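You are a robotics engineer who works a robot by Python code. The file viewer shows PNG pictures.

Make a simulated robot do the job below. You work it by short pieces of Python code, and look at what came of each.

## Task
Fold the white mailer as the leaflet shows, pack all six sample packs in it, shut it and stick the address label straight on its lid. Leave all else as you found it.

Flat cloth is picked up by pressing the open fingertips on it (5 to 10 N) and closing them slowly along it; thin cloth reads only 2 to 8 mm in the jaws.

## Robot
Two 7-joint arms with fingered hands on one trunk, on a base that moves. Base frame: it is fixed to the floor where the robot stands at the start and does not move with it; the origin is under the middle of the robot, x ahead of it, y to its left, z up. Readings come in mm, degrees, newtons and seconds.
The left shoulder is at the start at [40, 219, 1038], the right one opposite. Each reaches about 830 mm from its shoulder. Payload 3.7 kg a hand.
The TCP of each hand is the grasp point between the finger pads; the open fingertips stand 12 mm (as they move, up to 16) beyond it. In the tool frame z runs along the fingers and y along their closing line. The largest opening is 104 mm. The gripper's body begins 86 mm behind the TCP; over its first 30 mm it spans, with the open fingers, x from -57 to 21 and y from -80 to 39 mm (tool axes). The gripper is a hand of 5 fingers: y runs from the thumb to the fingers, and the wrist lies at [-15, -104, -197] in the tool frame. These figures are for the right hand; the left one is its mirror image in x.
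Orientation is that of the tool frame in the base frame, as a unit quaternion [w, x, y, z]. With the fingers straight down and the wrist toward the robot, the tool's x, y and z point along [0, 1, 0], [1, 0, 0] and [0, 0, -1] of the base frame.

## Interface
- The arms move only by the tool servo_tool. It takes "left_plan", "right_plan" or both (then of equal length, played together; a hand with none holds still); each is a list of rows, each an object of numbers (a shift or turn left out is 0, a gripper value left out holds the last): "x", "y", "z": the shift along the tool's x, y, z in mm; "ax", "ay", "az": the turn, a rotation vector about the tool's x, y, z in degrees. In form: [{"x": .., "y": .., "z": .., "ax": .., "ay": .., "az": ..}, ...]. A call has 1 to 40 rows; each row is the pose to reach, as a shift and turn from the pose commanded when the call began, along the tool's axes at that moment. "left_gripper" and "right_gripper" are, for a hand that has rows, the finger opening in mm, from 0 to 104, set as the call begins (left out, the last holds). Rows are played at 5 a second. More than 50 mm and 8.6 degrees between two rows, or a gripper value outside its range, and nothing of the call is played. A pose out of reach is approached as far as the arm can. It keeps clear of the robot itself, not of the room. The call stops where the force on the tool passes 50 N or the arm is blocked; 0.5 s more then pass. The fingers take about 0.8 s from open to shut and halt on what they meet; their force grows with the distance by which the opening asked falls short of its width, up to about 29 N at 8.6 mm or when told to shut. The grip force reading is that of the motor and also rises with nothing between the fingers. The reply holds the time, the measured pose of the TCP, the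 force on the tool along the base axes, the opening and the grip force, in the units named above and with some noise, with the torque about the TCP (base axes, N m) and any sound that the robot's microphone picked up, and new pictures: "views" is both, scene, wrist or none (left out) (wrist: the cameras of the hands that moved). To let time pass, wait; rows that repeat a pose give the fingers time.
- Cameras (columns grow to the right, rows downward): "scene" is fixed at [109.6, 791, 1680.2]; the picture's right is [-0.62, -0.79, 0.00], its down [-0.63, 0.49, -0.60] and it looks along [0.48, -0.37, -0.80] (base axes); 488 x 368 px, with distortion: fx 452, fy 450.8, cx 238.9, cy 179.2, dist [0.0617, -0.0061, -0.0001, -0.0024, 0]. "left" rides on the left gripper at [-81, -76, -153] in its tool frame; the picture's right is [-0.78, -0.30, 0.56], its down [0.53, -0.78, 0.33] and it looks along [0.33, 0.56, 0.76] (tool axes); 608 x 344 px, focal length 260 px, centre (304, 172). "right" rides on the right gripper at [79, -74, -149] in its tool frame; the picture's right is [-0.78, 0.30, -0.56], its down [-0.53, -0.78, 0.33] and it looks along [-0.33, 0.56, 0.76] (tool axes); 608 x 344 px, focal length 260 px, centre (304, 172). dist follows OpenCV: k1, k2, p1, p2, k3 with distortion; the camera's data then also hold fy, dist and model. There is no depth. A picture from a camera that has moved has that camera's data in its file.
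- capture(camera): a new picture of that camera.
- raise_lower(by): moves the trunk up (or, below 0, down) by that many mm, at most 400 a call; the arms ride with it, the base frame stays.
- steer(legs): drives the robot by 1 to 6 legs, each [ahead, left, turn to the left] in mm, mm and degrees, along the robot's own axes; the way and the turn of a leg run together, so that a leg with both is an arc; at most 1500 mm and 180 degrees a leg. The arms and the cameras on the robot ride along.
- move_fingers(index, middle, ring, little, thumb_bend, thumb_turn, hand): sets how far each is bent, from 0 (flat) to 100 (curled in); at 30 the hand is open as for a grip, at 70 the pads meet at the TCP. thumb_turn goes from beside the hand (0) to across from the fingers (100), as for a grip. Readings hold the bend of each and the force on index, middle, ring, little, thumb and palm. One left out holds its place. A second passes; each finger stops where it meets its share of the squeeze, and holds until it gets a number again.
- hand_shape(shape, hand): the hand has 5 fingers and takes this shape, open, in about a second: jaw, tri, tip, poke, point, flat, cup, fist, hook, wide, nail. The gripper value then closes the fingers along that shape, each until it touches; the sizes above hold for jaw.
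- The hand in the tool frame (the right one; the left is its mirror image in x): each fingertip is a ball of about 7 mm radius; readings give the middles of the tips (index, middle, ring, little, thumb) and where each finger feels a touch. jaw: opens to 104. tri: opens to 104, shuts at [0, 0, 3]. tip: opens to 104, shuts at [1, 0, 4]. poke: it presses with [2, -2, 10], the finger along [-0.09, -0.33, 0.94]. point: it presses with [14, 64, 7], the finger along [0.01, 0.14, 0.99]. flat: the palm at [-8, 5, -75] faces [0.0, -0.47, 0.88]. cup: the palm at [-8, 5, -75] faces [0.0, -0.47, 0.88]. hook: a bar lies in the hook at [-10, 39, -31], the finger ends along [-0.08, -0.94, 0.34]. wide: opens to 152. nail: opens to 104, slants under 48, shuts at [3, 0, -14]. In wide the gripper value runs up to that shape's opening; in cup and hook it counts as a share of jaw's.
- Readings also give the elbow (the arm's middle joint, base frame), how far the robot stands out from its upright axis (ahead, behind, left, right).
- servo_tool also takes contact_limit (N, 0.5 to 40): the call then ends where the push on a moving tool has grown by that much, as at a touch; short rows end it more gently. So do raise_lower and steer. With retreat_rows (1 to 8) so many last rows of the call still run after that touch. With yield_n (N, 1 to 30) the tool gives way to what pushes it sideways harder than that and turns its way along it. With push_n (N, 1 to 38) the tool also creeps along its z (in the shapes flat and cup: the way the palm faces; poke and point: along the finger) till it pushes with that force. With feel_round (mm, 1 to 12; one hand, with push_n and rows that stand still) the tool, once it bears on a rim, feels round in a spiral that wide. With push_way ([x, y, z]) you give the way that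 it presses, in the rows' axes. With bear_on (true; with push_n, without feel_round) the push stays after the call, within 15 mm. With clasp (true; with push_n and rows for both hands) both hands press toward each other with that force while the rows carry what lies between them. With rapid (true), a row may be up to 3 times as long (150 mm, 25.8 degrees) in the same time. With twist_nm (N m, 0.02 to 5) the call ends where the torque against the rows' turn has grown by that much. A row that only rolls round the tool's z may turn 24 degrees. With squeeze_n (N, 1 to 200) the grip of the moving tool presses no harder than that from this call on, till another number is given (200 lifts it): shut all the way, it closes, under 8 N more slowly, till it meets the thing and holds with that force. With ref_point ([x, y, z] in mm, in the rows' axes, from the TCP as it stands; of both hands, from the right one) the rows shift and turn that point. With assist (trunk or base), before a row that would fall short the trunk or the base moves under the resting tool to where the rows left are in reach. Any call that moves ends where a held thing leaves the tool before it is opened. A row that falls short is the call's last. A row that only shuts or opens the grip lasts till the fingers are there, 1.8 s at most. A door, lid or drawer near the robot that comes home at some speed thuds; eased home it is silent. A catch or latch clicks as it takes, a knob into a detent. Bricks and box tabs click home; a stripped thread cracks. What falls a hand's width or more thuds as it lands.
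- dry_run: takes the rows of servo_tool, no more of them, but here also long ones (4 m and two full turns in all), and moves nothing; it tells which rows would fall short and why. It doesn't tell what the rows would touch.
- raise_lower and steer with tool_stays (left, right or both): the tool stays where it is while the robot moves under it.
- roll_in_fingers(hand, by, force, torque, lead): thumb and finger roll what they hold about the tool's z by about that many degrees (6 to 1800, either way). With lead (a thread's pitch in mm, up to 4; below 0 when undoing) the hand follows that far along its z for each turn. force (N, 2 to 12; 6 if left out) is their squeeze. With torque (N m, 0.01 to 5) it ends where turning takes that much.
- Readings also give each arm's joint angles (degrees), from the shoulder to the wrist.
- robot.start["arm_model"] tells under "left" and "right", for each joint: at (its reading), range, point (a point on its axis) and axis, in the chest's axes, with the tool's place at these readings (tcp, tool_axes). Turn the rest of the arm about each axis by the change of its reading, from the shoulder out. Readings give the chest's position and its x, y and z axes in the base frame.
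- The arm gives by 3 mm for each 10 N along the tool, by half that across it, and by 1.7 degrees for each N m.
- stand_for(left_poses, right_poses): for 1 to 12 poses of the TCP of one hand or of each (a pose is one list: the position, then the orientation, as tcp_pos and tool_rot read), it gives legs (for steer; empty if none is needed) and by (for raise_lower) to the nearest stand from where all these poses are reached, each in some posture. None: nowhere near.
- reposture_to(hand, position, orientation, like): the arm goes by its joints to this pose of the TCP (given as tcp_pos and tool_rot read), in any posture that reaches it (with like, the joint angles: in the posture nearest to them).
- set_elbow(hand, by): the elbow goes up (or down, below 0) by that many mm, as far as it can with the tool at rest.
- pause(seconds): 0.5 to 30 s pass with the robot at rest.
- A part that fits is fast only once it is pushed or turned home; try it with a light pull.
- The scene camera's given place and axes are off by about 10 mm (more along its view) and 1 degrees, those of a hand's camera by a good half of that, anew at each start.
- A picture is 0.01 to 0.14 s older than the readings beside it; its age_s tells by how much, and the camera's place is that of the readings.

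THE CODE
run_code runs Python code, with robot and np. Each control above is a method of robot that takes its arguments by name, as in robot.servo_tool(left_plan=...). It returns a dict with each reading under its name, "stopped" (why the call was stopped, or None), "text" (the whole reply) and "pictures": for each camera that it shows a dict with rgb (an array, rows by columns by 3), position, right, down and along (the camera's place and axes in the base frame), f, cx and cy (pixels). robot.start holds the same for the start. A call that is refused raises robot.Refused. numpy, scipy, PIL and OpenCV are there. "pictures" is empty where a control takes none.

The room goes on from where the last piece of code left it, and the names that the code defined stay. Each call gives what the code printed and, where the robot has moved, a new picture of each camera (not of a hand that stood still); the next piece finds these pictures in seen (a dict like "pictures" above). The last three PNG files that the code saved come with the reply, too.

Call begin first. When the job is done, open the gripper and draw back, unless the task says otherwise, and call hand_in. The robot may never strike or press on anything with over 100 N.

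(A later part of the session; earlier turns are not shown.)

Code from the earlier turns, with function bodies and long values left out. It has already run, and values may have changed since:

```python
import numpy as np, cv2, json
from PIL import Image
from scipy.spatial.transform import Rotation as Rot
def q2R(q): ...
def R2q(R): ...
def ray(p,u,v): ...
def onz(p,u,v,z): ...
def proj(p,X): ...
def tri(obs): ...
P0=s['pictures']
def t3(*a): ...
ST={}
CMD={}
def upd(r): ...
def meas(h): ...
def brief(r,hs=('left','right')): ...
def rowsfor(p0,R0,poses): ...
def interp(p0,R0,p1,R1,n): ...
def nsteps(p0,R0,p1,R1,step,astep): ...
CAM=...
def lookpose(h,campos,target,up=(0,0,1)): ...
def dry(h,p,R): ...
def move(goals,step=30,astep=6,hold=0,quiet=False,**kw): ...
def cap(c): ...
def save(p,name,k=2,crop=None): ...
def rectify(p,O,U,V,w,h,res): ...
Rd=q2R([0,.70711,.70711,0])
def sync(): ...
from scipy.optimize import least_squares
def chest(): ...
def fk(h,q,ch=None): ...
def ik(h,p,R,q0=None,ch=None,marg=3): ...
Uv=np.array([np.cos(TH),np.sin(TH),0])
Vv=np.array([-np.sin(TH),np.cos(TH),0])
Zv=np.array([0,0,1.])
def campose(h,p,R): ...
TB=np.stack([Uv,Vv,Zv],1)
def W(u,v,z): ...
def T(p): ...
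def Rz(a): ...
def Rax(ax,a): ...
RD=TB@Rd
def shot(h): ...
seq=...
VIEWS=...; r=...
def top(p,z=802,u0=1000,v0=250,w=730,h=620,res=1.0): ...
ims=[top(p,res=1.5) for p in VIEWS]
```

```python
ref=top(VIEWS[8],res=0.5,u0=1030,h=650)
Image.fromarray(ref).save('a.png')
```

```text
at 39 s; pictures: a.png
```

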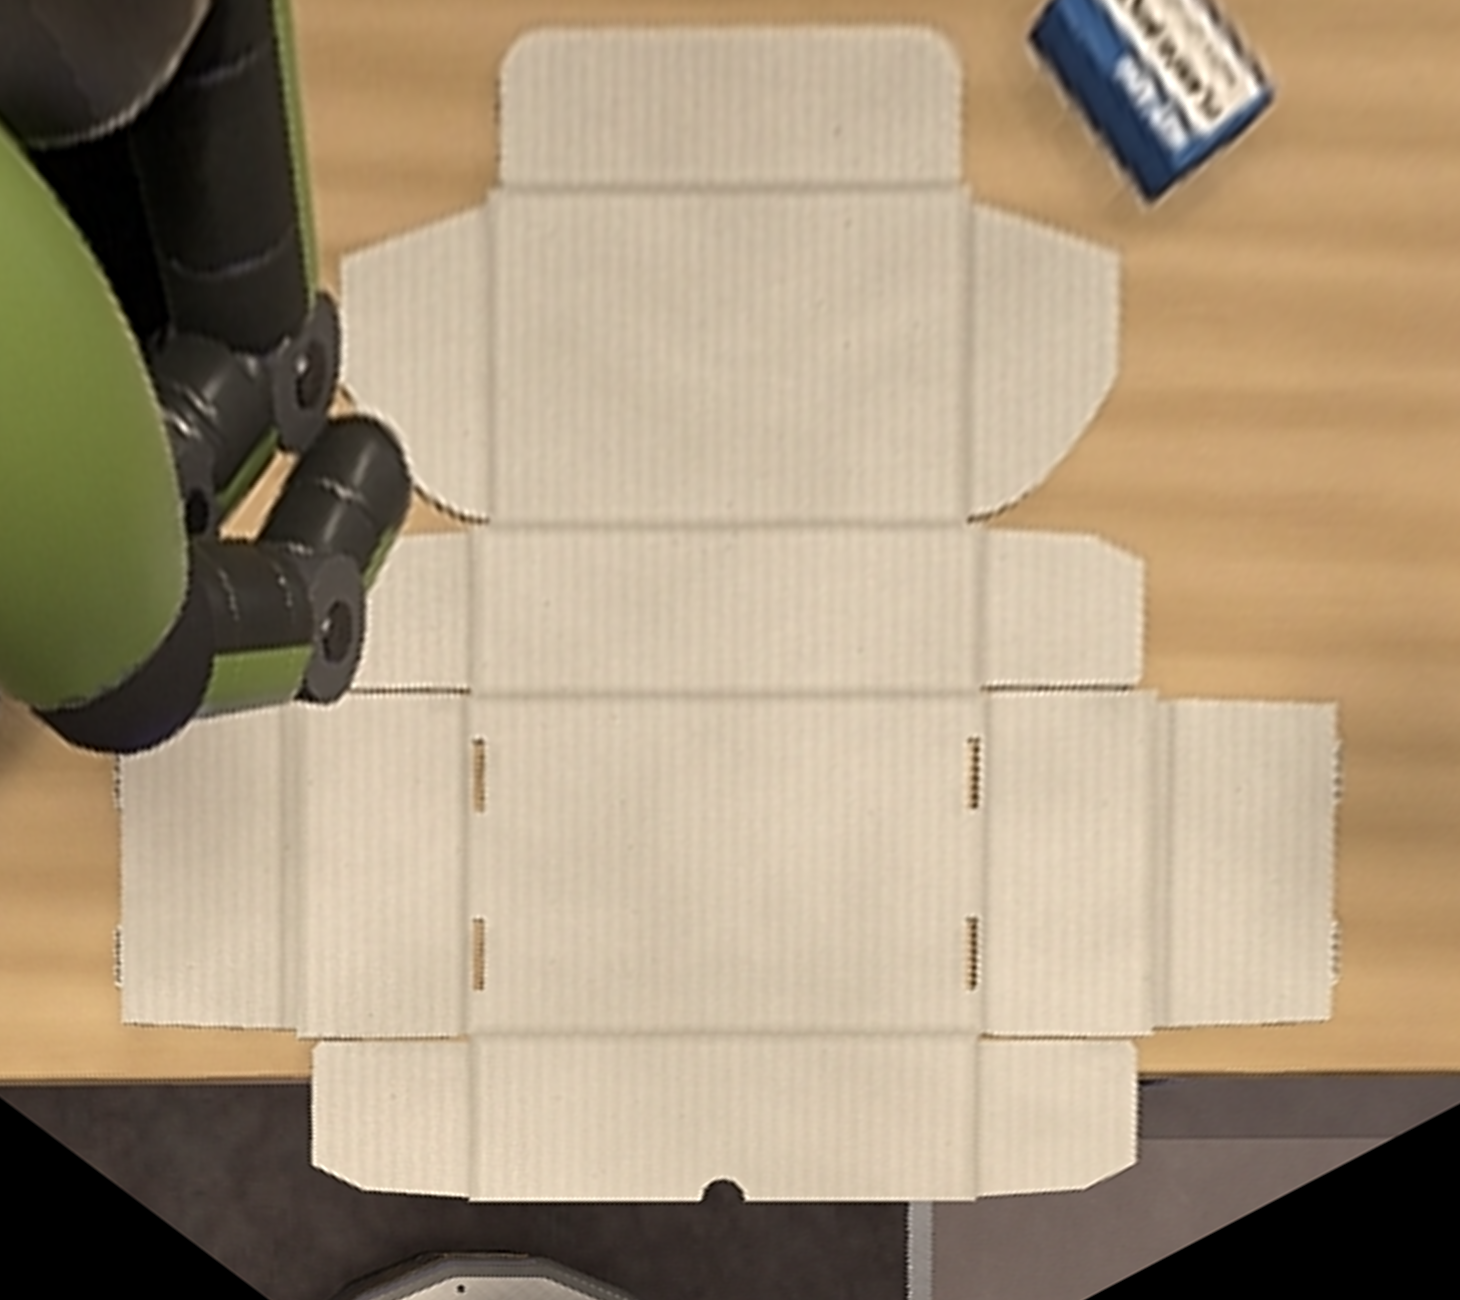

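```python
LMpx=[(479,775),(479,954),(975,773),(973,954),(722,1185),(122,1024),(1332,1018),(1337,704),(313,1163),(1136,1162),(1142,560),(1118,255),(342,260),(968,522),(490,522),(497,203),(970,200),(510,38),(950,36),(1140,688),(1145,1036),(310,1040),(470,690),(985,688),(470,1038),(980,1036)]
LM=np.array([W(1030-y*.5,250-x*.5,802) for x,y in LMpx])
for k,h in(('left','left'),('right','right')):
    p=P0[k];p['hand']=h;c=CAM[h];M=np.stack([c['right'],c['down'],c['along']],1)
    Cm=np.stack([p['right'],p['down'],p['along']],1);R=Cm@np.linalg.inv(M);U_,_,Vt=np.linalg.svd(R);R=U_@Vt
    p['toolR']=R;p['toolp']=p['position']-R@c['pos']
SC=cap('scene');SC['hand']='scene';P0['scene']['hand']='scene'
ALLV=VIEWS+[P0['left'],P0['right'],P0['scene']]
CAL={h:np.zeros(8) for h in('left','right','scene')}  # rot3(deg, cam axes), pos3(mm, cam axes), df(%), k1
def fix(p,h=None,cal=None):
    h=h or p['hand'];x=(cal or CAL)[h]
    Cm=np.stack([p['right'],p['down'],p['along']],1)
    C2=Cm@Rot.from_rotvec(np.radians(x[:3])).as_matrix()
    q=dict(p);q['right'],q['down'],q['along']=C2.T;q['position']=p['position']+Cm@x[3:6]
    q['f']=p['f']*(1+x[6]/100)
    if 'fy' in p:q['fy']=p['fy']*(1+x[6]/100)
    q['hand']=h
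    return q
def feat(im):
    im=im.astype(np.float32);b=im[...,2]
    return cv2.GaussianBlur(b,(0,0),1.2)
def patch(p,X,hw):
    return rectify(p,X+Vv*hw+Uv*hw,-Vv,-Uv,2*hw+1,2*hw+1,1.0)
def match(sr):
    obs=[]
    rv=fix(VIEWS[8])
    for j,(x,y) in enumerate(LMpx):
        uv0=proj(VIEWS[8],W(1030-y*.5,250-x*.5,802))[0]
        Xr=onz(rv,*uv0,ZB)
        tp=feat(patch(rv,Xr,24))
        for i,p in enumerate(ALLV):
            q=fix(p);uv=proj(q,Xr)[0];H,Wd=p['rgb'].shape[:2]
            if not(15<uv[0]<Wd-15 and 15<uv[1]<H-15):continue
            im=feat(patch(q,Xr,24+sr))
            m=cv2.matchTemplate(im,tp,cv2.TM_CCOEFF_NORMED);_,mx,_,(a,b)=cv2.minMaxLoc(m)
            if mx<0.8 or a in(0,2*sr) or b in(0,2*sr):continue
            da=(m[b,a-1]-m[b,a+1])/(2*(m[b,a-1]-2*m[b,a]+m[b,a+1]));db=(m[b-1,a]-m[b+1,a])/(2*(m[b-1,a]-2*m[b,a]+m[b+1,a]))
            X=Xr-Vv*(a+da-sr)-Uv*(b+db-sr)
            obs.append((i,j,proj(q,X)[0]))
    return obs
def BA(obs):
    global CAL,ZB,LM
    hs=['left','right','scene'];n=len(LM)
    byv={}
    for i,j,uv in obs: byv.setdefault(i,[]).append((j,uv))
    def unpack(x):
        cal={h:x[8*k:8*k+8] for k,h in enumerate(hs)}
        L=np.c_[x[25:25+2*n].reshape(n,2),np.full(n,x[24])]
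        return cal,L
    def f(x):
        cal,L=unpack(x);r=[]
        for i,l in byv.items():
            q=fix(ALLV[i],cal=cal)
            r.append((proj(q,L[[j for j,_ in l]])-np.array([u for _,u in l])).ravel())
        for h in hs: r.append(cal[h]/np.array([1,1,1,8,8,8,3,.01])*0.5)
        r.append((L[:,:2]-LM[:,:2]).ravel()*0.001)
        return np.concatenate(r)
    x0=np.r_[np.concatenate([CAL[h] for h in hs]),ZB,LM[:,:2].ravel()]
    r=least_squares(f,x0,loss='soft_l1',f_scale=0.7,x_scale='jac')
    CAL,LM=unpack(r.x);ZB=r.x[24]
    e=r.fun[:2*len(obs)]
    print(len(obs),'med',np.median(abs(e)),'rms',np.sqrt((e**2).mean()),'ZB',ZB,{h:np.round(CAL[h],2).tolist() for h in hs})
ZB=802.
for sr in(34,20,8):
    obs=match(sr);BA(obs)
print(np.bincount([o[0] for o in obs]))
print(np.array([T(x) for x in LM]))
```

```text
202 med 0.2197859409527041 rms 1.6346869643362216 ZB 802.2305117164286 {'left': [-1.24, 0.7, 0.21, 0.23, 0.42, 13.05, -1.08, -0.0], 'right': [-0.43, -0.07, -0.15, -0.7, -8.57, -17.53, -0.76, -0.0], 'scene': [-0.45, -0.23, -0.28, -4.75, -1.37, -0.21, -0.95, 0.0]}
221 med 0.2133574152062181 rms 0.6373653964141174 ZB 802.6312192170827 {'left': [-1.23, 0.65, 0.2, 0.43, 0.22, 12.63, -1.09, 0.0], 'right': [-0.38, -0.1, -0.15, -0.26, -8.41, -17.91, -0.65, 0.0], 'scene': [-0.32, -0.3, -0.37, -2.94, 1.22, -0.0, -0.85, -0.0]}
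219 med 0.2100960683610822 rms 0.3955807502731351 ZB 802.494151940271 {'left': [-1.22, 0.67, 0.19, 0.25, 0.38, 12.91, -1.11, 0.0], 'right': [-0.34, -0.14, -0.13, -0.18, -8.07, -18.14, -0.49, -0.0], 'scene': [-0.32, -0.25, -0.37, -3.99, 1.27, 0.13, -0.85, -0.0]}
[15 17 13 20  7 10 17 20 26 24 11 17 22]
[[ 628.    15.4  802.5]
 [ 542.    15.2  802.5]
 [ 628.2 -224.3  802.5]
 [ 541.  -224.2  802.5]
 [ 430.  -103.6  802.5]
 [ 508.3  189.1  802.5]
 [ 510.4 -397.6  802.5]
 [ 660.8 -399.   802.5]
 [ 440.5   95.6  802.5]
 [ 440.5 -305.3  802.5]
 [ 730.2 -303.2  802.5]
 [ 875.1 -290.2  802.5]
 [ 873.1   81.   802.5]
 [ 748.5 -219.8  802.5]
 [ 749.2   10.2  802.5]
 [ 900.1    7.3  802.5]
 [ 900.9 -219.   802.5]
 [ 977.4    1.5  802.5]
 [ 978.2 -208.7  802.5]
 [ 668.8 -304.   802.5]
 [ 501.5 -308.5  802.5]
 [ 500.6   97.1  802.5]
 [ 669.2   19.5  802.5]
 [ 669.1 -229.   802.5]
 [ 501.4   19.1  802.5]
 [ 501.7 -228.5  802.5]]
at 39 s; pictures: none, as the robot has not moved
```

```python
def gridtop(p,z,u0,v0,w,h,res=0.5,step=50):
    im=rectify(p,W(u0,v0,z),-Vv,-Uv,int(w/res),int(h/res),res).copy()
    for u in range(int(np.ceil((u0-h)/step))*step,int(u0)+1,step):
        y=int((u0-u)/res);cv2.line(im,(0,y),(14,y),(255,0,0),1);cv2.putText(im,str(u),(16,y+4),0,.45,(200,0,0),1)
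        for v in range(int(np.ceil((v0-w)/step))*step,int(v0)+1,step):
            x=int((v0-v)/res);cv2.drawMarker(im,(x,y),(255,0,0),0,7,1)
    for v in range(int(np.ceil((v0-w)/step))*step,int(v0)+1,step):
        x=int((v0-v)/res);cv2.putText(im,str(v),(x-14,14),0,.45,(200,0,0),1)
    return im
a=gridtop(fix(VIEWS[8]),802.5,1000,220,650,590,res=0.4)
b=gridtop(fix(VIEWS[1]),802.5,1000,220,650,590,res=0.4)
a[:,:700]=b[:,:700]
Image.fromarray(a).save('a.png')
```

```text
at 39 s; pictures: a.png
```

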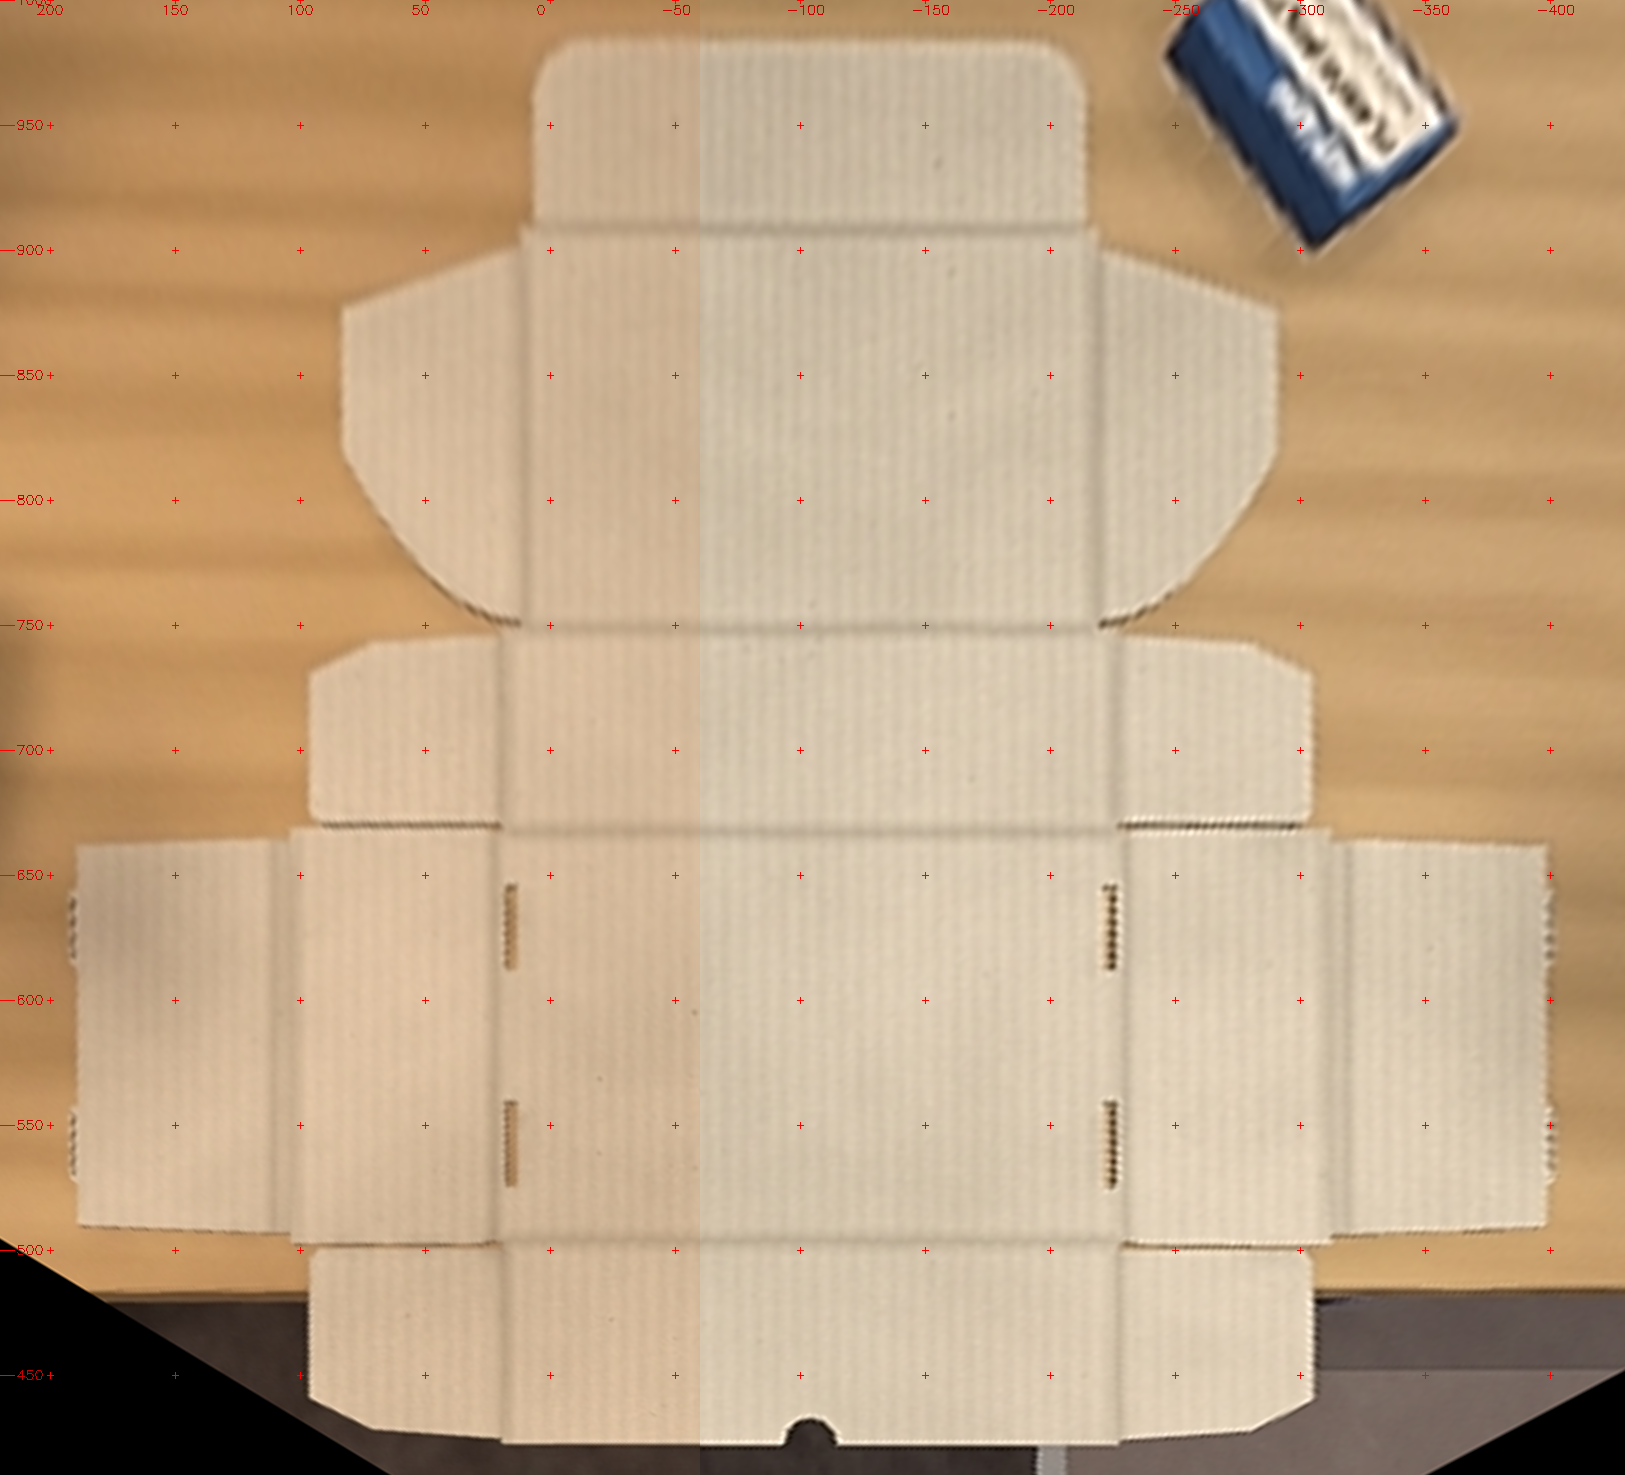

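```python
r=move({'left':(W(520,120,1050),Rz(-20)@Rax(Uv,-15)@RD),'right':(W(520,-250,1000),RD)},quiet=True)
def fing(h,**k):
    r=upd(robot.move_fingers(hand=h,**k));return r
FT={}
for b in(0,15,30,50,70,85,100):
    r=fing('right',index=b,middle=b,ring=b,little=b,thumb_bend=0,thumb_turn=0)
    FT[b]=np.array(r['right_fingertips']);print(b,r['right_bend'],r['right_fingertips'])
r=fing('right',index=0,middle=0,ring=0,little=0)
for tb,tt in((30,0),(60,0),(100,0),(0,50),(0,100),(30,100),(60,100),(100,100),(100,50)):
    r=fing('right',thumb_bend=tb,thumb_turn=tt);print(tb,tt,r['right_bend'],r['right_fingertips'][4])
for sh in('point','poke','cup','hook','flat'):
    r=upd(robot.hand_shape(shape=sh,hand='right'));print(sh,r['right_bend'],r['right_fingertips'])
```

```text
0 [66.0, 56.0, 64.0, 69.0, 0.0, 34.0] [[7.3, 26.4, -13.4], [-10.5, 32.0, -7.4], [-27.4, 24.8, -13.8], [-45.0, 18.7, -25.3], [90.7, -65.4, -52.3]]
15 [41.0, 26.0, 32.0, 45.0, 0.0, 5.0] [[6.5, 47.3, -4.0], [-10.8, 66.8, -1.1], [-27.6, 57.7, -5.4], [-44.9, 45.1, -19.0], [107.1, -45.6, -90.5]]
30 [39.0, 30.0, 30.0, 33.0, 0.0, 5.0] [[6.0, 46.2, 4.9], [-11.0, 58.8, 4.3], [-28.0, 59.2, 0.0], [-43.8, 53.0, -17.6], [107.1, -45.6, -90.5]]
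50 [49.0, 50.0, 50.0, 41.0, 0.0, 5.0] [[5.6, 33.8, 4.4], [-11.5, 33.1, 4.7], [-27.8, 33.2, -0.7], [-45.6, 45.6, -14.5], [107.1, -45.6, -90.5]]
70 [70.0, 69.0, 70.0, 56.0, 0.0, 5.0] [[6.0, 7.2, 4.3], [-10.5, 7.9, 5.0], [-28.0, 8.3, -0.6], [-47.8, 22.9, -9.5], [107.1, -45.6, -90.5]]
85 [79.0, 82.0, 82.0, 65.0, 0.0, 5.0] [[5.9, -11.3, -11.4], [-9.6, -12.9, -20.5], [-24.8, -15.2, -23.8], [-41.7, 10.2, -9.7], [107.1, -45.6, -90.5]]
100 [88.0, 94.0, 94.0, 72.0, 0.0, 5.0] [[4.1, -18.1, -34.2], [-9.5, -16.4, -48.3], [-23.3, -19.5, -52.0], [-39.8, 0.0, -11.9], [107.1, -45.6, -90.5]]
30 0 [12.0, 21.0, 24.0, 45.0, 35.0, 3.0] [107.9, -28.2, -80.4]
60 0 [0.0, 5.0, 2.0, 28.0, 40.0, 11.0] [95.4, 6.5, -68.8]
100 0 [0.0, 0.0, 1.0, 4.0, 100.0, 13.0] [40.8, 43.8, -51.6]
0 50 [0.0, 0.0, 1.0, 0.0, 7.0, 38.0] [80.3, -67.4, -37.3]
0 100 [0.0, 0.0, 1.0, 0.0, 8.0, 96.0] [6.7, -78.7, -9.3]
30 100 [0.0, 0.0, 1.0, 0.0, 30.0, 98.0] [0.5, -59.6, 2.1]
60 100 [0.0, 0.0, 1.0, 0.0, 32.0, 100.0] [-3.0, -36.0, 5.7]
100 100 [0.0, 0.0, 1.0, 0.0, 81.0, 82.0] [5.1, 20.8, -6.3]
100 50 [0.0, 0.0, 1.0, 0.0, 100.0, 19.0] [32.7, 37.4, -41.7]
point [28.0, 99.0, 98.0, 96.0, 96.0, 59.0] [[14.5, 64.0, -0.3], [-9.5, -7.2, -56.1], [-25.4, -10.7, -59.0], [-36.1, -10.8, -60.8], [19.6, 32.0, -26.1]]
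poke [61.0, 90.0, 93.0, 92.0, 0.0, 7.0] [[0.0, 12.5, 5.6], [-8.6, -3.4, -41.7], [-24.9, -8.3, -51.1], [-39.6, -9.0, -54.6], [35.6, 40.0, -31.1]]
cup [0.0, 2.0, 3.0, 3.0, 77.0, 33.0] [[16.6, 97.0, -24.7], [-8.6, 103.8, -16.5], [-37.5, 94.2, -19.2], [-64.6, 71.2, -32.6], [53.7, 38.8, -33.2]]
hook [59.0, 51.0, 53.0, 62.0, 73.0, 12.0] [[8.9, 33.4, -16.8], [-11.1, 38.0, -9.2], [-28.0, 35.9, -13.0], [-47.0, 24.9, -27.8], [49.2, 50.1, -42.7]]
flat [2.0, 3.0, 4.0, 10.0, 33.0, 9.0] [[10.5, 95.0, -22.1], [-11.8, 102.6, -14.8], [-32.2, 92.7, -18.8], [-54.7, 70.4, -30.1], [42.5, 56.6, -46.3]]
at 70 s; pictures: scene, right, left
```

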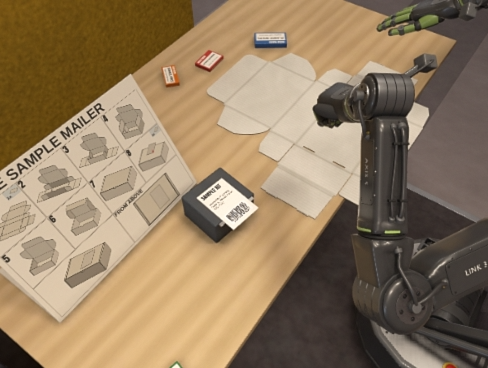

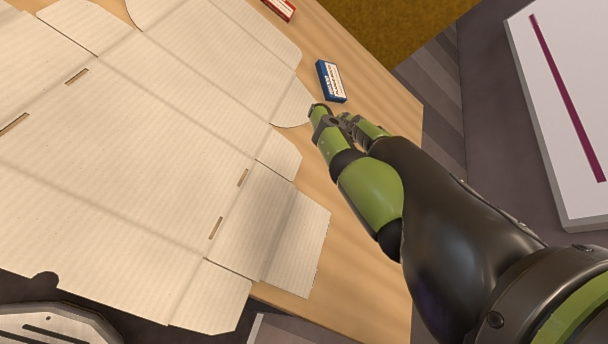

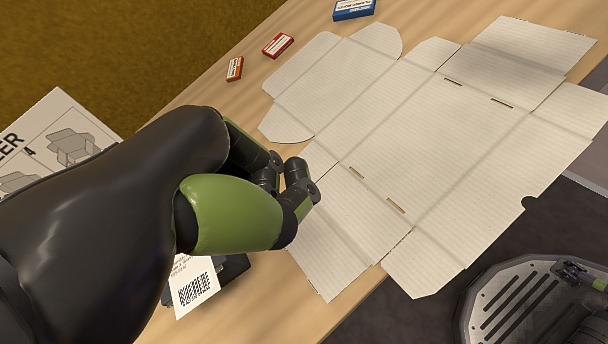

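```python
def shape(h,sh,w=1.2):
    upd(robot.hand_shape(shape=sh,hand=h)); return upd(robot.pause(seconds=w))
pr=meas('right')[0]
found=[]
for roll in(-1,-0.5,0,0.5,1):
    pl,Rl=lookpose('left',W(490,60,1090),W(650,-250,1040),up=Uv*roll+Zv)
    print(roll,T(pl),ik('left',pl,Rl))
```

```text
-1 [ 595.8  -88.6 1040.5] (array([ 60.7,  29.4, -28.7,  96.5, 106.8, -65.7, -37.6]), np.float64(0.0015680982123528876), np.float64(0.0008942827035606646))
-0.5 [ 587.4  -91.9 1033.5] (array([ 55.3,  30.7, -28.4,  98. , 111. , -59.1, -25.6]), np.float64(0.006376686071525986), np.float64(0.0023230386552245998))
0 [ 574.3  -97.9 1029.3] (array([ 47. ,  31.4, -26.9, 102.9, 112.1, -49.5,  -6.7]), np.float64(0.0012565935273800915), np.float64(0.0010039152416278024))
0.5 [ 561.9 -104.6 1031.1] (array([ 38.9,  31.1, -25.3, 109.8, 106.3, -40. ,  17. ]), np.float64(0.0012170057021592086), np.float64(0.0006803462996811228))
1 [ 554.3 -109.3 1035.8] (array([ 36.7,  35. , -29.8, 115.7, 100.2, -28.5,  38.4]), np.float64(0.0011782280881797206), np.float64(0.0006793042474706267))
at 70 s; pictures: none, as the robot has not moved
```

```python
pl,Rl=lookpose('left',W(490,80,1090),W(640,-250,1040),up=Zv)
r=move({'left':(pl,Rl)})
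HS={}
ims=[]
for sh in('flat','point','jaw'):
    r=shape('right',sh,1.5);print(sh,r['right_bend'],r['right_fingertips'])
    p=fix(shot('left'));HS[sh]=(p,meas('right'),np.array(r['right_fingertips']))
    pr,Rr_=meas('right')
    im=rectify(p,pr+Rr_@np.array([10,130,-260]),-Rr_[:,1],Rr_[:,2],600,600,0.5).copy()
    for y in range(-150,131,50):
        for z in range(-250,41,50):
            cv2.drawMarker(im,(int((130-y)*2),int((z+260)*2)),(255,0,0),0,8,1)
    for y in range(-150,131,50): cv2.putText(im,str(y),(int((130-y)*2)-12,12),0,.4,(255,255,0),1)
    for z in range(-250,41,50): cv2.putText(im,str(z),(0,int((z+260)*2)+4),0,.4,(255,255,0),1)
    for t in r['right_fingertips']:
        X=pr+Rr_@np.array(t);o=p['position'];n=Rr_[:,0];d=X-o;Y=o+d*((pr+10*n-o)@n)/(d@n);y=Rr_.T@(Y-pr)
        cv2.circle(im,(int((130-y[1])*2),int((y[2]+260)*2)),14,(0,255,255),1)
    ims.append(im)
Image.fromarray(np.hstack(ims)).save('a.png')
```

```text
[left off by 4.8 mm 0.4 deg]
left: p=[568.6, 79.0, 1034.7] F=[-0.1, -0.9, 0.7] w=0.3 ff=[0.0, 0.0, 0.1, 0.1, 0.0, 0.0]
  >left joints allow a turn about the tool's z of: [140.0, -200.0]
flat [1.0, 0.0, 0.0, 0.0, 32.0, 0.0] [[11.3, 92.7, -21.0], [-11.2, 105.8, -18.6], [-31.0, 98.4, -23.2], [-55.2, 76.4, -36.0], [41.5, 57.3, -46.9]]
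point [29.0, 100.0, 100.0, 100.0, 98.0, 87.0] [[13.6, 63.2, -0.3], [-10.3, -7.0, -57.1], [-24.7, -9.9, -63.4], [-37.4, -10.3, -67.2], [17.8, 31.0, -26.8]]
jaw [30.0, 30.0, 30.0, 31.0, 34.0, 97.0] [[7.0, 58.7, 3.7], [-11.2, 58.3, 4.4], [-27.3, 59.3, 0.1], [-43.1, 56.7, -18.6], [-0.2, -58.7, 1.6]]
at 81 s; pictures: scene, left, a.png
```

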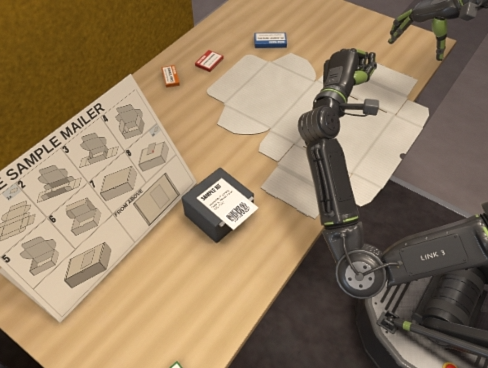

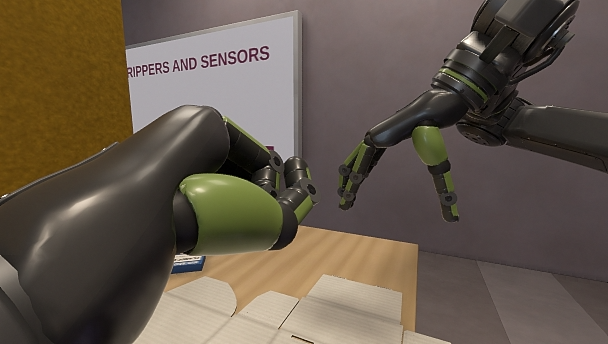

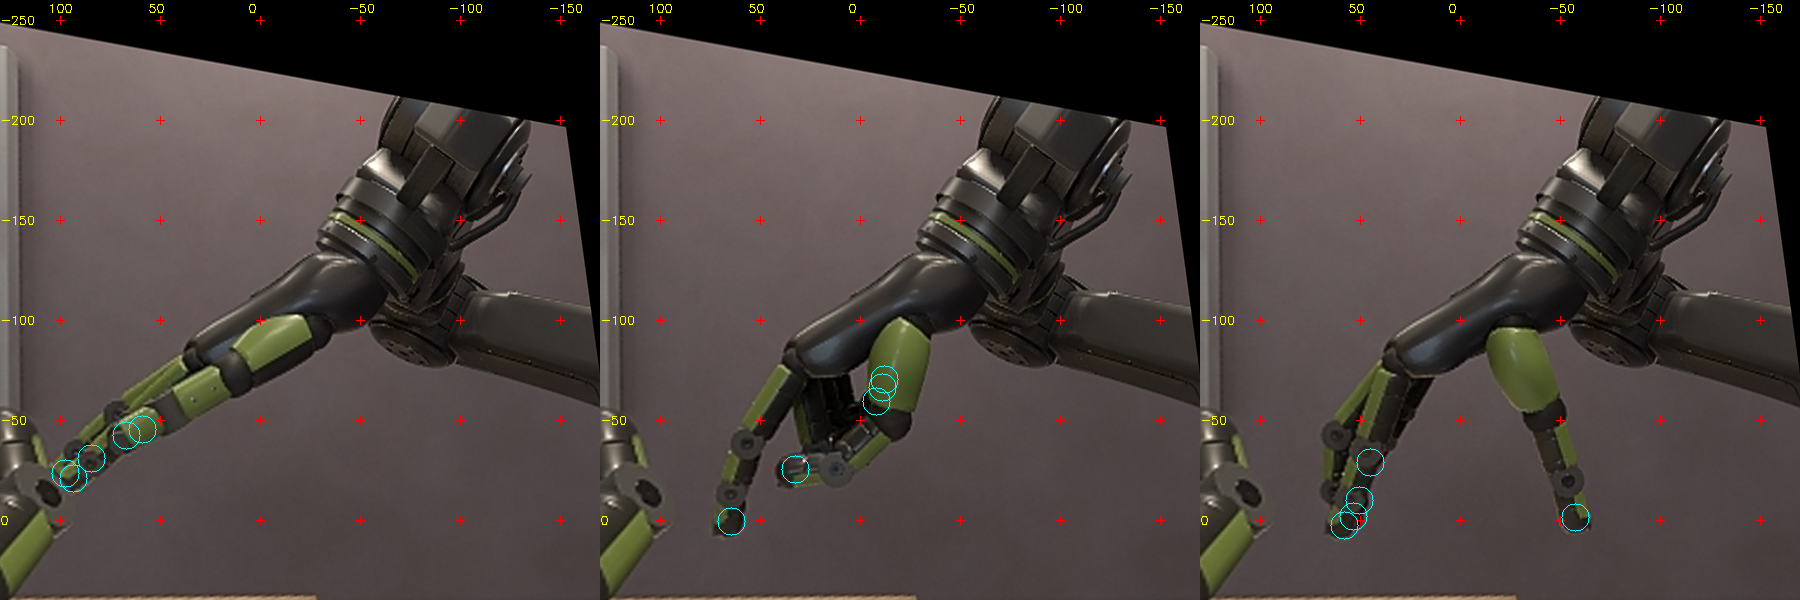

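```python
# ---- blank model (table frame u,v,z) ----
BOX=dict(u=585.5,v=-104.3,yaw=0.0,z=801.7)
def mir(poly,sa=1,sb=1): return [(a*sa,b*sb) for a,b in poly]
ear=[(85,123.5),(85,200.5),(145,200.5),(157,176),(161,123.5)]
dust=[(165,114.5),(168,130),(182,155),(205,173),(234,186.5),(290,186.5),(314,114.5)]
PAN={'base':(None,None,None,[(-81.5,-126.5),(81.5,-126.5),(81.5,126.5),(-81.5,126.5)]),
 'F':('base',(-81.5,0),(-1,0),[(-81.5,-123.5),(-163.5,-123.5),(-163.5,123.5),(-81.5,123.5)]),
 'B':('base',(81.5,0),(1,0),[(81.5,-123.5),(163.5,-123.5),(163.5,123.5),(81.5,123.5)]),
 'L':('B',(163.5,0),(1,0),[(163.5,-114.5),(322.5,-114.5),(322.5,114.5),(163.5,114.5)]),
 'T':('L',(322.5,0),(1,0),[(322.5,-110.5),(382,-110.5),(394,-105),(399.5,-93),(399.5,93),(394,105),(382,110.5),(322.5,110.5)])}
for n,sg in(('l',1),('r',-1)):
    PAN['EF'+n]=('F',(0,123.5*sg),(0,sg),mir(ear,-1,sg))
    PAN['EB'+n]=('B',(0,123.5*sg),(0,sg),mir(ear,1,sg))
    PAN['D'+n]=('L',(0,114.5*sg),(0,sg),mir(dust,1,sg))
    PAN['S'+n]=('base',(0,126.5*sg),(0,sg),mir([(-83,126.5),(-83,208),(83,208),(83,126.5)],1,sg))
    PAN['R'+n]=('S'+n,(0,208*sg),(0,sg),mir([(-79,208),(-79,215.5),(79,215.5),(79,208)],1,sg))
    PAN['I'+n]=('R'+n,(0,215.5*sg),(0,sg),mir([(-78.5,215.5),(-76,293.5),(76,293.5),(78.5,215.5)],1,sg))
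ANG={k:0. for k in PAN}
def pose_of(k,ang=None,box=None):
    ang=ANG if ang is None else {**ANG,**ang};box=box or BOX
    par,hp,out,_=PAN[k]
    if par is None: return Rz(box['yaw']),np.array([box['u'],box['v'],box['z']])
    R,t=pose_of(par,ang,box)
    ax=np.cross([out[0],out[1],0],[0,0,1]);Rh=Rax(ax,ang[k]);h=np.array([hp[0],hp[1],0.])
    return R@Rh,t+R@(h-Rh@h)
def bp(k,a,b,n=0,ang=None,box=None):
    R,t=pose_of(k,ang,box);return t+R@np.array([a,b,n],float)
def polyT(k,ang=None,box=None):
    R,t=pose_of(k,ang,box);return np.array([t+R@np.array([a,b,0]) for a,b in PAN[k][3]])
def overlay(p,k=3,ang=None,keys=None,box=None,crop=None,hands=False):
    im=cv2.resize(p['rgb'],None,fx=k,fy=k,interpolation=cv2.INTER_CUBIC)
    for key in keys if keys is not None else PAN:
        P=polyT(key,ang,box)@TB.T
        pts=np.concatenate([np.linspace(P[i],P[(i+1)%len(P)],6) for i in range(len(P))])
        if ((pts-p['position'])@p['along']).min()<10: continue
        uv=(proj(p,pts)+.5)*k-.5
        cv2.polylines(im,[np.round(uv*8).astype(np.int32)],True,(255,0,0),1,cv2.LINE_AA,3)
    if crop: im=im[crop[1]*k:crop[3]*k,crop[0]*k:crop[2]*k]
    return im
# ---- hand model ----
MCP=np.array([[6,27,-73],[-11,33,-72],[-27,28,-73],[-43,20,-78.]]);FL=np.array([[46,26,14],[48,28,15],[46,27,14],[38,22,13.]])
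def fchain(i,tip):
    m=MCP[i];d=np.array(tip)-m;r=np.linalg.norm(d);L=FL[i]
    cs=np.radians(np.linspace(0,110,111))
    rr=np.abs(L[0]+L[1]*np.exp(1j*cs)+L[2]*np.exp(1.7j*cs));j=np.argmin(abs(rr-r));c=cs[j]
    pts=np.array([0,L[0],L[0]+L[1]*np.exp(1j*c),L[0]+L[1]*np.exp(1j*c)+L[2]*np.exp(1.7j*c)]);pts=pts/pts[-1]
    e1=d/r;e2=np.cross([1,0,0],e1);e2/=np.linalg.norm(e2)
    return [m+r*(z.real*e1+z.imag*e2) for z in pts]
def handspheres(h,tips=None):
    tips=np.array(tips if tips is not None else ST[h+'_fingertips'],float).copy()
    if h=='left': tips[:,0]*=-1
    S=[]
    def seg(a,b,r1,r2,name):
        a=np.array(a,float);b=np.array(b,float);n=max(2,int(np.linalg.norm(b-a)/7)+1)
        for t in np.linspace(0,1,n): S.append((a+(b-a)*t,r1+(r2-r1)*t,name))
    for i,nm in enumerate(['index','middle','ring','little']):
        c=fchain(i,tips[i]);seg(c[0],c[1],9,8.5,nm+'1');seg(c[1],c[2],8.5,8,nm+'2');seg(c[2],c[3],7.5,7,nm+'3')
        seg(MCP[i]+[0,-3,-8],[-16+(MCP[i][0]+16)*.7,-40,-113],13,18,'palm')
    b=np.array([8,-22,-98.]);t=tips[4];d=t-b;r=np.linalg.norm(d);L=np.array([50,35,22.])
    cs=np.radians(np.linspace(0,90,91));rr=np.abs(L[0]+L[1]*np.exp(1j*cs)+L[2]*np.exp(2j*cs));c=cs[np.argmin(abs(rr-r))]
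    pts=np.array([0,L[0],L[0]+L[1]*np.exp(1j*c),L[0]+L[1]*np.exp(1j*c)+L[2]*np.exp(2j*c)]);pts=pts/pts[-1]
    e1=d/r;e2=np.array([-.3,1,-.2]);e2=e2-e1*(e1@e2);e2/=np.linalg.norm(e2)
    c=[b+r*(z.real*e1+z.imag*e2) for z in pts]
    seg(c[0],c[1],16,13,'thumb1');seg(c[1],c[2],10,9,'thumb2');seg(c[2],c[3],9,7,'thumb3')
    seg([-16,-58,-138],[-16,-104,-197],33,45,'wrist')
    seg([82,-72,-156],[88,-84,-175],22,22,'cam');seg([88,-84,-175],[20,-84,-170],10,10,'cam')
    C=np.array([x[0] for x in S]);
    if h=='left': C[:,0]*=-1
    return C,np.array([x[1] for x in S]),np.array([x[2] for x in S])
def polydist(C,k,ang=None,box=None):
    R,t=pose_of(k,ang,box);X=(C-t)@R;poly=np.array(PAN[k][3],float)
    d=np.full(len(C),1e9);sg=[]
    for i in range(len(poly)):
        a=poly[i];e=poly[(i+1)%len(poly)]-a;w=X[:,:2]-a
        tt=np.clip(w@e/(e@e),0,1);d=np.minimum(d,np.linalg.norm(w-tt[:,None]*e,axis=1));sg.append(e[0]*w[:,1]-e[1]*w[:,0])
    sg=np.array(sg);ins=(sg>=0).all(0)|(sg<=0).all(0);d[ins]=0
    return np.sqrt(d*d+X[:,2]**2)-0.8
def armspheres(h,p,R,tips=None,q=None,arm=True):
    C,r,n=handspheres(h,tips);C=(p+C@R.T)
    if arm:
        if q is None: q,_,_=ik(h,p,R)
        _,_,pts=fk(h,q)
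        A=np.r_[np.linspace(pts[5],pts[3],8),np.linspace(pts[3],pts[1],6)]
        C=np.r_[C,A];r=np.r_[r,np.full(8,52.),np.full(6,62.)];n=np.r_[n,['fore']*8,['upper']*6]
    return C@TB,r,n
def clear(h,p,R,tips=None,ang=None,lim=8,q=None,arm=True,other=None,box=None):
    C,r,n=armspheres(h,p,R,tips,q,arm);out={}
    for k in PAN:
        d=polydist(C,k,ang,box)-r;j=d.argmin()
        if d[j]<lim: out[k]=(round(float(d[j]),1),str(n[j]))
    for nm,lo,hi in(('table',(483,-650,770),(1230,740,800)),('printer',(600,232,800),(745,372,892))):
        d=np.linalg.norm(np.maximum(0,np.maximum(np.array(lo)-C,C-np.array(hi))),axis=1)-r;j=d.argmin()
        if d[j]<lim+(10 if nm=='printer' else 0): out[nm]=(round(float(d[j]),1),str(n[j]))
    if other is not None:
        C2,r2,n2=other;D=np.linalg.norm(C[:,None]-C2[None],axis=2)-r[:,None]-r2[None];i,j=np.unravel_index(D.argmin(),D.shape)
        if D[i,j]<25: out['other']=(round(float(D[i,j]),1),str(n[i]),str(n2[j]))
    return out
def cur(h): return armspheres(h,*meas(h),q=ST[h+'_joint angles'])
def tipsT(h):
    p,R=meas(h);return (p+np.array(ST[h+'_fingertips'])@R.T)@TB
def ori(yaw=0,pitch=0,roll=0):
    """RD, then pitch (+ = fingers forward/up), roll about forward axis (+ = fingers to the left), then yaw about z"""
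    return TB@Rz(yaw)@Rax([1,0,0],roll)@Rax([0,1,0],-pitch)@Rd
def at(tipT,R,off): return (TB@np.array(tipT,float)-R@np.array(off,float),R)
TIPS={('right',k):HS[k][2] for k in HS}
for k in HS: TIPS[('left',k)]=HS[k][2]*[-1,1,1]
print('printer',[T(onz(fix(SC),u/3,v/3,z)) for u,v,z in((650,727,800),(553,640,800),(660,503,890),(762,582,890),(547,590,890))])
Image.fromarray(overlay(fix(SC))).save('a.png')
```

```text
printer [array([653.1, 369.4, 800. ]), array([760.3, 353.2, 800. ]), array([730.2, 252.1, 890. ]), array([627.1, 266.4, 890. ]), array([746.9, 362.2, 890. ])]
at 81 s; pictures: a.png
```

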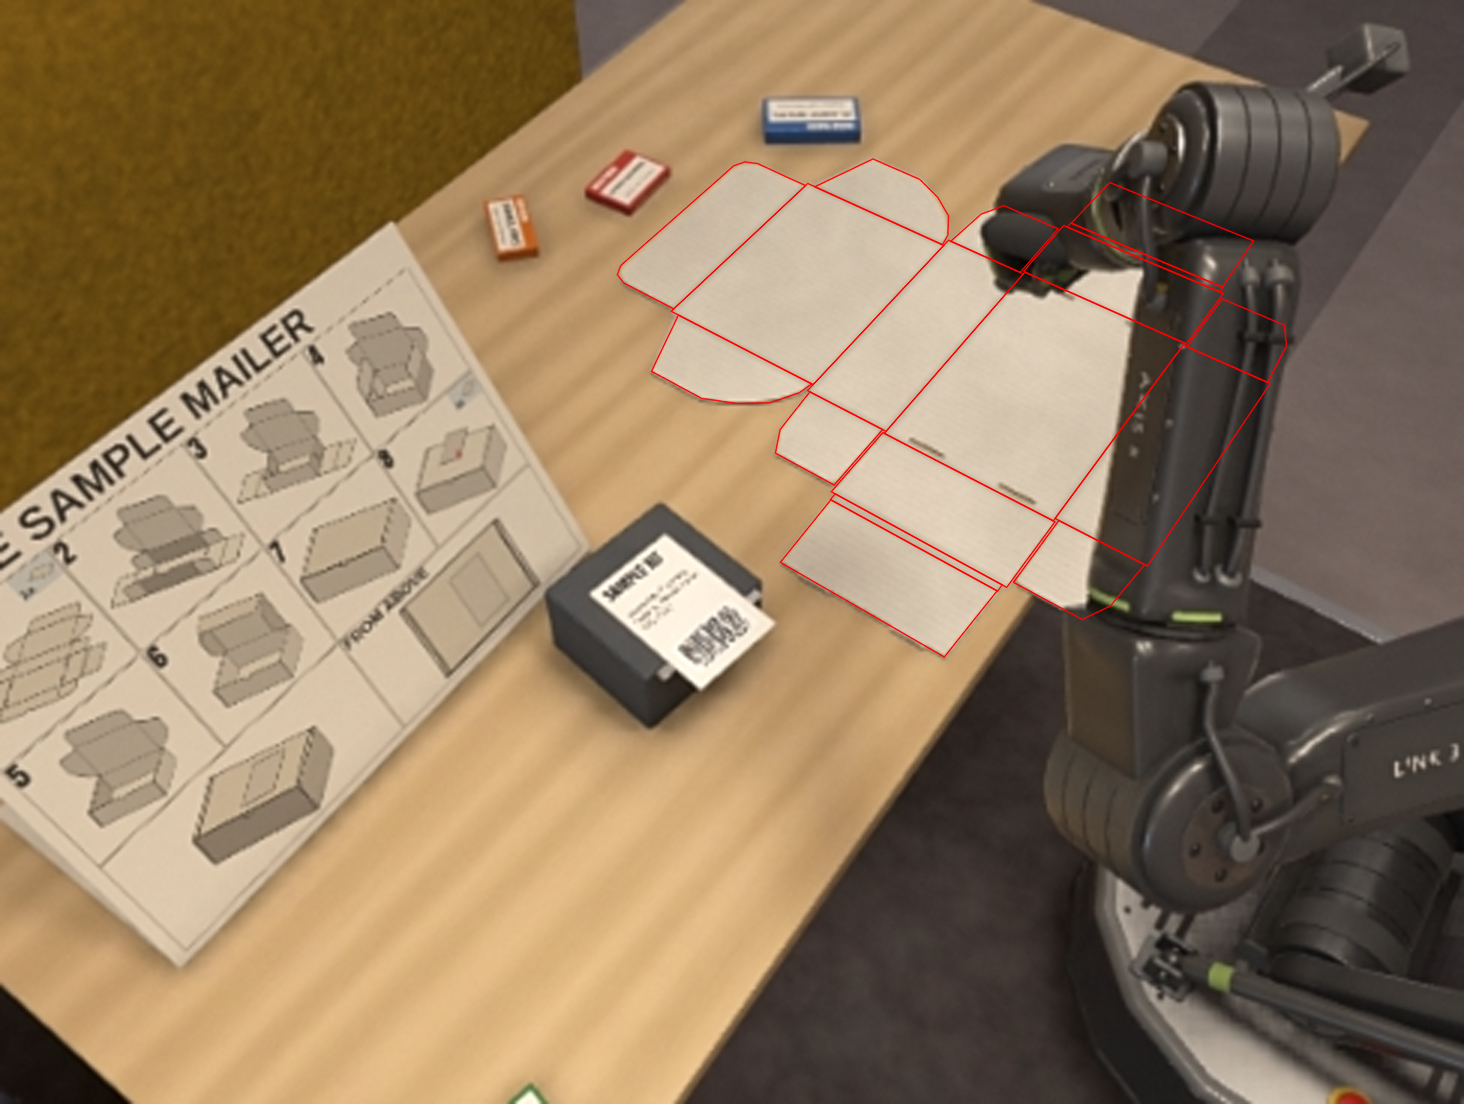

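```python
def touchpose(h,key,ang,ab,R,tips,ref=1,side=-1,gap=0,box=None):
    """put fingertip ref over (a,b) of panel, shift along the panel normal till the hand just touches; side -1 = outer face"""
    Rp,t=pose_of(key,ang,box);n=Rp[:,2]*side
    X=bp(key,ab[0],ab[1],0,ang,box)
    C,r,nm=handspheres(h,tips)
    off=np.array(tips[ref]);Ct=((C-off)@R.T)@TB+X
    d=120.
    for _ in range(200):
        m=(polydist(Ct+n*d,key,ang,box)-r).min()
        if m<0.1: break
        d-=m
    j=(polydist(Ct+n*d,key,ang,box)-r).argmin()
    return at(X+n*(d+gap),R,off),round(d,1),str(nm[j])
def check(h,poses,tips=None,angs=None,other=None,lim=6,q=None,every=1):
    q=np.array(ST[h+'_joint angles'] if q is None else q);p0,R0=CMD[h]
    for i,(p,R) in enumerate(poses):
        for pp,RR in interp(p0,R0,p,R,nsteps(p0,R0,p,R,80,20)): q,e,ea=ik(h,pp,RR,q)
        p0,R0=p,R
        if i%every==0 or e>1 or i==len(poses)-1: print(i,T(p),np.round(q).astype(int),'' if e<1 and ea<.5 else f'SHORT {e:.0f} {ea:.0f}',clear(h,p,R,tips,angs[i] if angs else None,lim=lim,q=q,other=other))
    return q
jaw60=np.array([[6,37,4],[-11,37,4],[-28,37,0],[-42,36,-15],[0,-38,3.]])
Rh=ori(-70);ph=W(630,-60,815)
q=check('left',[(W(630,-60,900),Rh),(ph,Rh)],jaw60*[-1,1,1],angs=[{},{'F':135}])
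oth=armspheres('left',ph,Rh,jaw60*[-1,1,1],q)
tf=TIPS[('right','flat')]
Rf=ori(35,15)
path=[];angs=[]
for th in(0,15,30,45,60,75,90,105,120,135):
    pz,d,nm=touchpose('right','F',{'F':th},(-81.5-58,-50),Rf,tf,ref=2);path.append(pz);angs.append({'F':th});print(th,d,nm)
q=check('right',path,tf,angs,other=oth)
```

```text
0 [630. -60. 900.] [ 77  30 -60  89  88 -77 -16]  {}
1 [630. -60. 815.] [ 68  32 -63  90  83 -69 -20]  {'base': (1.5, 'index3'), 'B': (5.5, 'ring3'), 'table': (4.0, 'index3')}
0 30.9 little2
15 21.5 little2
30 14.3 little2
45 8.7 little2
60 7.8 ring3
75 7.8 ring3
90 7.8 ring3
105 7.8 ring3
120 7.8 ring3
135 7.8 ring3
0 [ 355.3 -180.   722.9] [ -17   37  -30  141 -161   51 -169] SHORT 47 9 {'F': (0.1, 'little2')}
1 [ 351.7 -180.   748.1] [ -15   35  -31  141 -161   52 -169] SHORT 68 9 {'F': (0.0, 'little2')}
2 [ 355.9 -180.   770.4] [  -4   29  -31  141 -157   68 -169] SHORT 82 9 {'F': (0.0, 'little2')}
3 [ 366.1 -180.   788.7] [   8   18  -30  141 -154   92 -169] SHORT 78 12 {'F': (-0.0, 'little2')}
4 [ 377.5 -180.   800.2] [  13   14  -28  141 -153   99 -169] SHORT 71 12 {'F': (-0.0, 'ring3')}
5 [ 390.7 -180.   807.8] [  15   13  -27  141 -152  102 -169] SHORT 64 12 {'F': (0.0, 'ring3')}
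6 [ 405.5 -180.   811.8] [  16   14  -26  141 -152  102 -169] SHORT 56 10 {'F': (0.0, 'ring3')}
7 [ 420.8 -180.   811.9] [  16   15  -26  141 -152   99 -169] SHORT 47 8 {'F': (-0.0, 'ring3')}
8 [ 435.5 -180.   808. ] [  15   16  -26  141 -153   96 -169] SHORT 37 6 {'F': (-0.0, 'ring3')}
9 [ 448.8 -180.   800.4] [  13   18  -26  141 -154   92 -169] SHORT 28 4 {'F': (-0.0, 'ring3')}
at 81 s; pictures: none, as the robot has not moved
```

```python
import contextlib
@contextlib.contextmanager
def virt(du=0,dv=0,dz=0):
    old=ST['chest position'];oc=dict(CMD)
    ST['chest position']=list(np.array(old)+W(du,dv,dz))
    for h in CMD: CMD[h]=(CMD[h][0]+W(du,dv,dz),CMD[h][1])
    try: yield
    finally: ST['chest position']=old;CMD.update(oc)
qr=np.array(ST['right_joint angles']);print(qr,T(chest()[0]))
qr2=qr+[0,0,0,0,180,-2*qr[5],180];print(ik('right',*meas('right'),qr2))
Rf=ori(50,15)
path=[];angs=[]
for th in(0,30,60,90,135):
    pz,d,nm=touchpose('right','F',{'F':th},(-81.5-58,-50),Rf,tf,ref=2);path.append(pz);angs.append({'F':th});print(th,d,nm)
for du in(0,-60,-120):
    with virt(du):
        print(du);check('right',path,tf,angs,other=oth,q=qr2)
        check('left',[(ph,Rh)],jaw60*[-1,1,1])
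```

```text
[ 107.2   44.9  -74.3  126.2 -100.7   99.3 -101.2] [ 112.2 -114.8 1041. ]
(array([107.3,  44.5, -74.4, 126.2,  79.2, -99.5,  79.2]), np.float64(1.6416763214438487e-05), np.float64(5.575648713430691e-06))
0 36.3 little1
30 20.8 little2
60 13.5 little3
90 10.5 little3
135 7.8 ring3
0
0 [ 365.  -202.6  717.5] [  57   66 -109  141   -8  -33   67] SHORT 27 4 {'F': (0.0, 'little1')}
1 [ 362.4 -202.6  764.8] [ 59  70 -97 141  25 -26  43] SHORT 48 9 {'F': (0.0, 'little2')}
2 [ 382.3 -202.6  797.3] [  92   66 -119  141   38  -26   47] SHORT 46 10 {'F': (0.0, 'little3')}
3 [ 412.5 -202.6  811.8] [ 105   61 -127  141   38  -27   56] SHORT 33 7 {'F': (-0.0, 'little3')}
4 [ 458.5 -202.6  800.4] [ 100   60 -122  141   27  -34   63] SHORT 5 1 {'F': (-0.0, 'ring3')}
0 [630. -60. 815.] [ 67  31 -62  90  82 -70 -20]  {'base': (1.5, 'index3'), 'B': (5.5, 'ring3'), 'table': (4.0, 'index3')}
-60
0 [ 365.  -202.6  717.5] [  81   58 -125  140   -4  -39   77]  {'F': (0.0, 'little1')}
1 [ 362.4 -202.6  764.8] [  88   61 -122  141   14  -33   66] SHORT 17 3 {'F': (0.0, 'little2')}
2 [ 382.3 -202.6  797.3] [ 100   60 -124  141   27  -32   63] SHORT 14 3 {'F': (0.0, 'little3')}
3 [ 412.5 -202.6  811.8] [ 103   59 -122  141   30  -34   63]  {'F': (-0.0, 'little3')}
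4 [ 458.5 -202.6  800.4] [ 104   55 -124  131   33  -27   61]  {'F': (-0.0, 'ring3')}
0 [630. -60. 815.] [ 72  24 -62  71  86 -70 -31]  {'base': (1.5, 'index3'), 'B': (5.5, 'ring3'), 'table': (4.0, 'index3')}
-120
0 [ 365.  -202.6  717.5] [ 64  59 -98 130  21 -33  50]  {'F': (0.0, 'little1')}
1 [ 362.4 -202.6  764.8] [ 72  61 -97 135  31 -37  47]  {'F': (0.0, 'little2')}
2 [ 382.3 -202.6  797.3] [ 79  61 -97 134  42 -37  43]  {'F': (0.0, 'little3')}
3 [ 412.5 -202.6  811.8] [ 84  59 -97 128  51 -36  37]  {'F': (-0.0, 'little3')}
4 [ 458.5 -202.6  800.4] [ 85  54 -99 118  57 -31  30]  {'F': (-0.0, 'ring3')}
0 [630. -60. 815.] [ 77  13 -62  44  90 -71 -46]  {'base': (1.5, 'index3'), 'B': (5.5, 'ring3'), 'table': (4.0, 'index3')}
at 81 s; pictures: none, as the robot has not moved
```

```python
r=move({'left':(W(560,100,1020),ori(-50))},quiet=True)
r=upd(robot.steer(legs=[[-90,0,0]]));sync()
pr=W(430,-300,1000);Rr_=ori(35,15)
q,e,ea=ik('right',pr,Rr_,[75,45,-70,110,80,-70,40]);print(q,e,ea)
r=upd(robot.reposture_to(hand='right',position=[float(x) for x in pr],orientation=R2q(Rr_),like=[float(x) for x in q]));sync();brief(r)
print(ST['right_joint angles'],ST['left_joint angles'],T(chest()[0]))
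```

```text
[ 84.7  71.4 -55.2 131.5  85.  -66.7  28.7] 0.001091381100897827 0.00022996369230179336
left: p=[422.3, 226.0, 1019.0] F=[0.4, 0.1, -0.5] w=0.3 ff=[0.0, 0.1, 0.0, 0.1, 0.0, 0.1]
right: p=[496.7, -167.8, 1000.4] F=[0.1, 0.6, -0.8] w=97.8 ff=[0.1, 0.1, 0.0, 0.0, 0.1, 0.0]
[79.4, 71.0, -50.5, 131.9, 84.0, -67.7, 28.3] [82.2, 55.4, -45.8, 106.2, 96.1, -90.2, 0.9] [  20.4 -115.  1048.8]
at 93 s; pictures: scene, right, left
```

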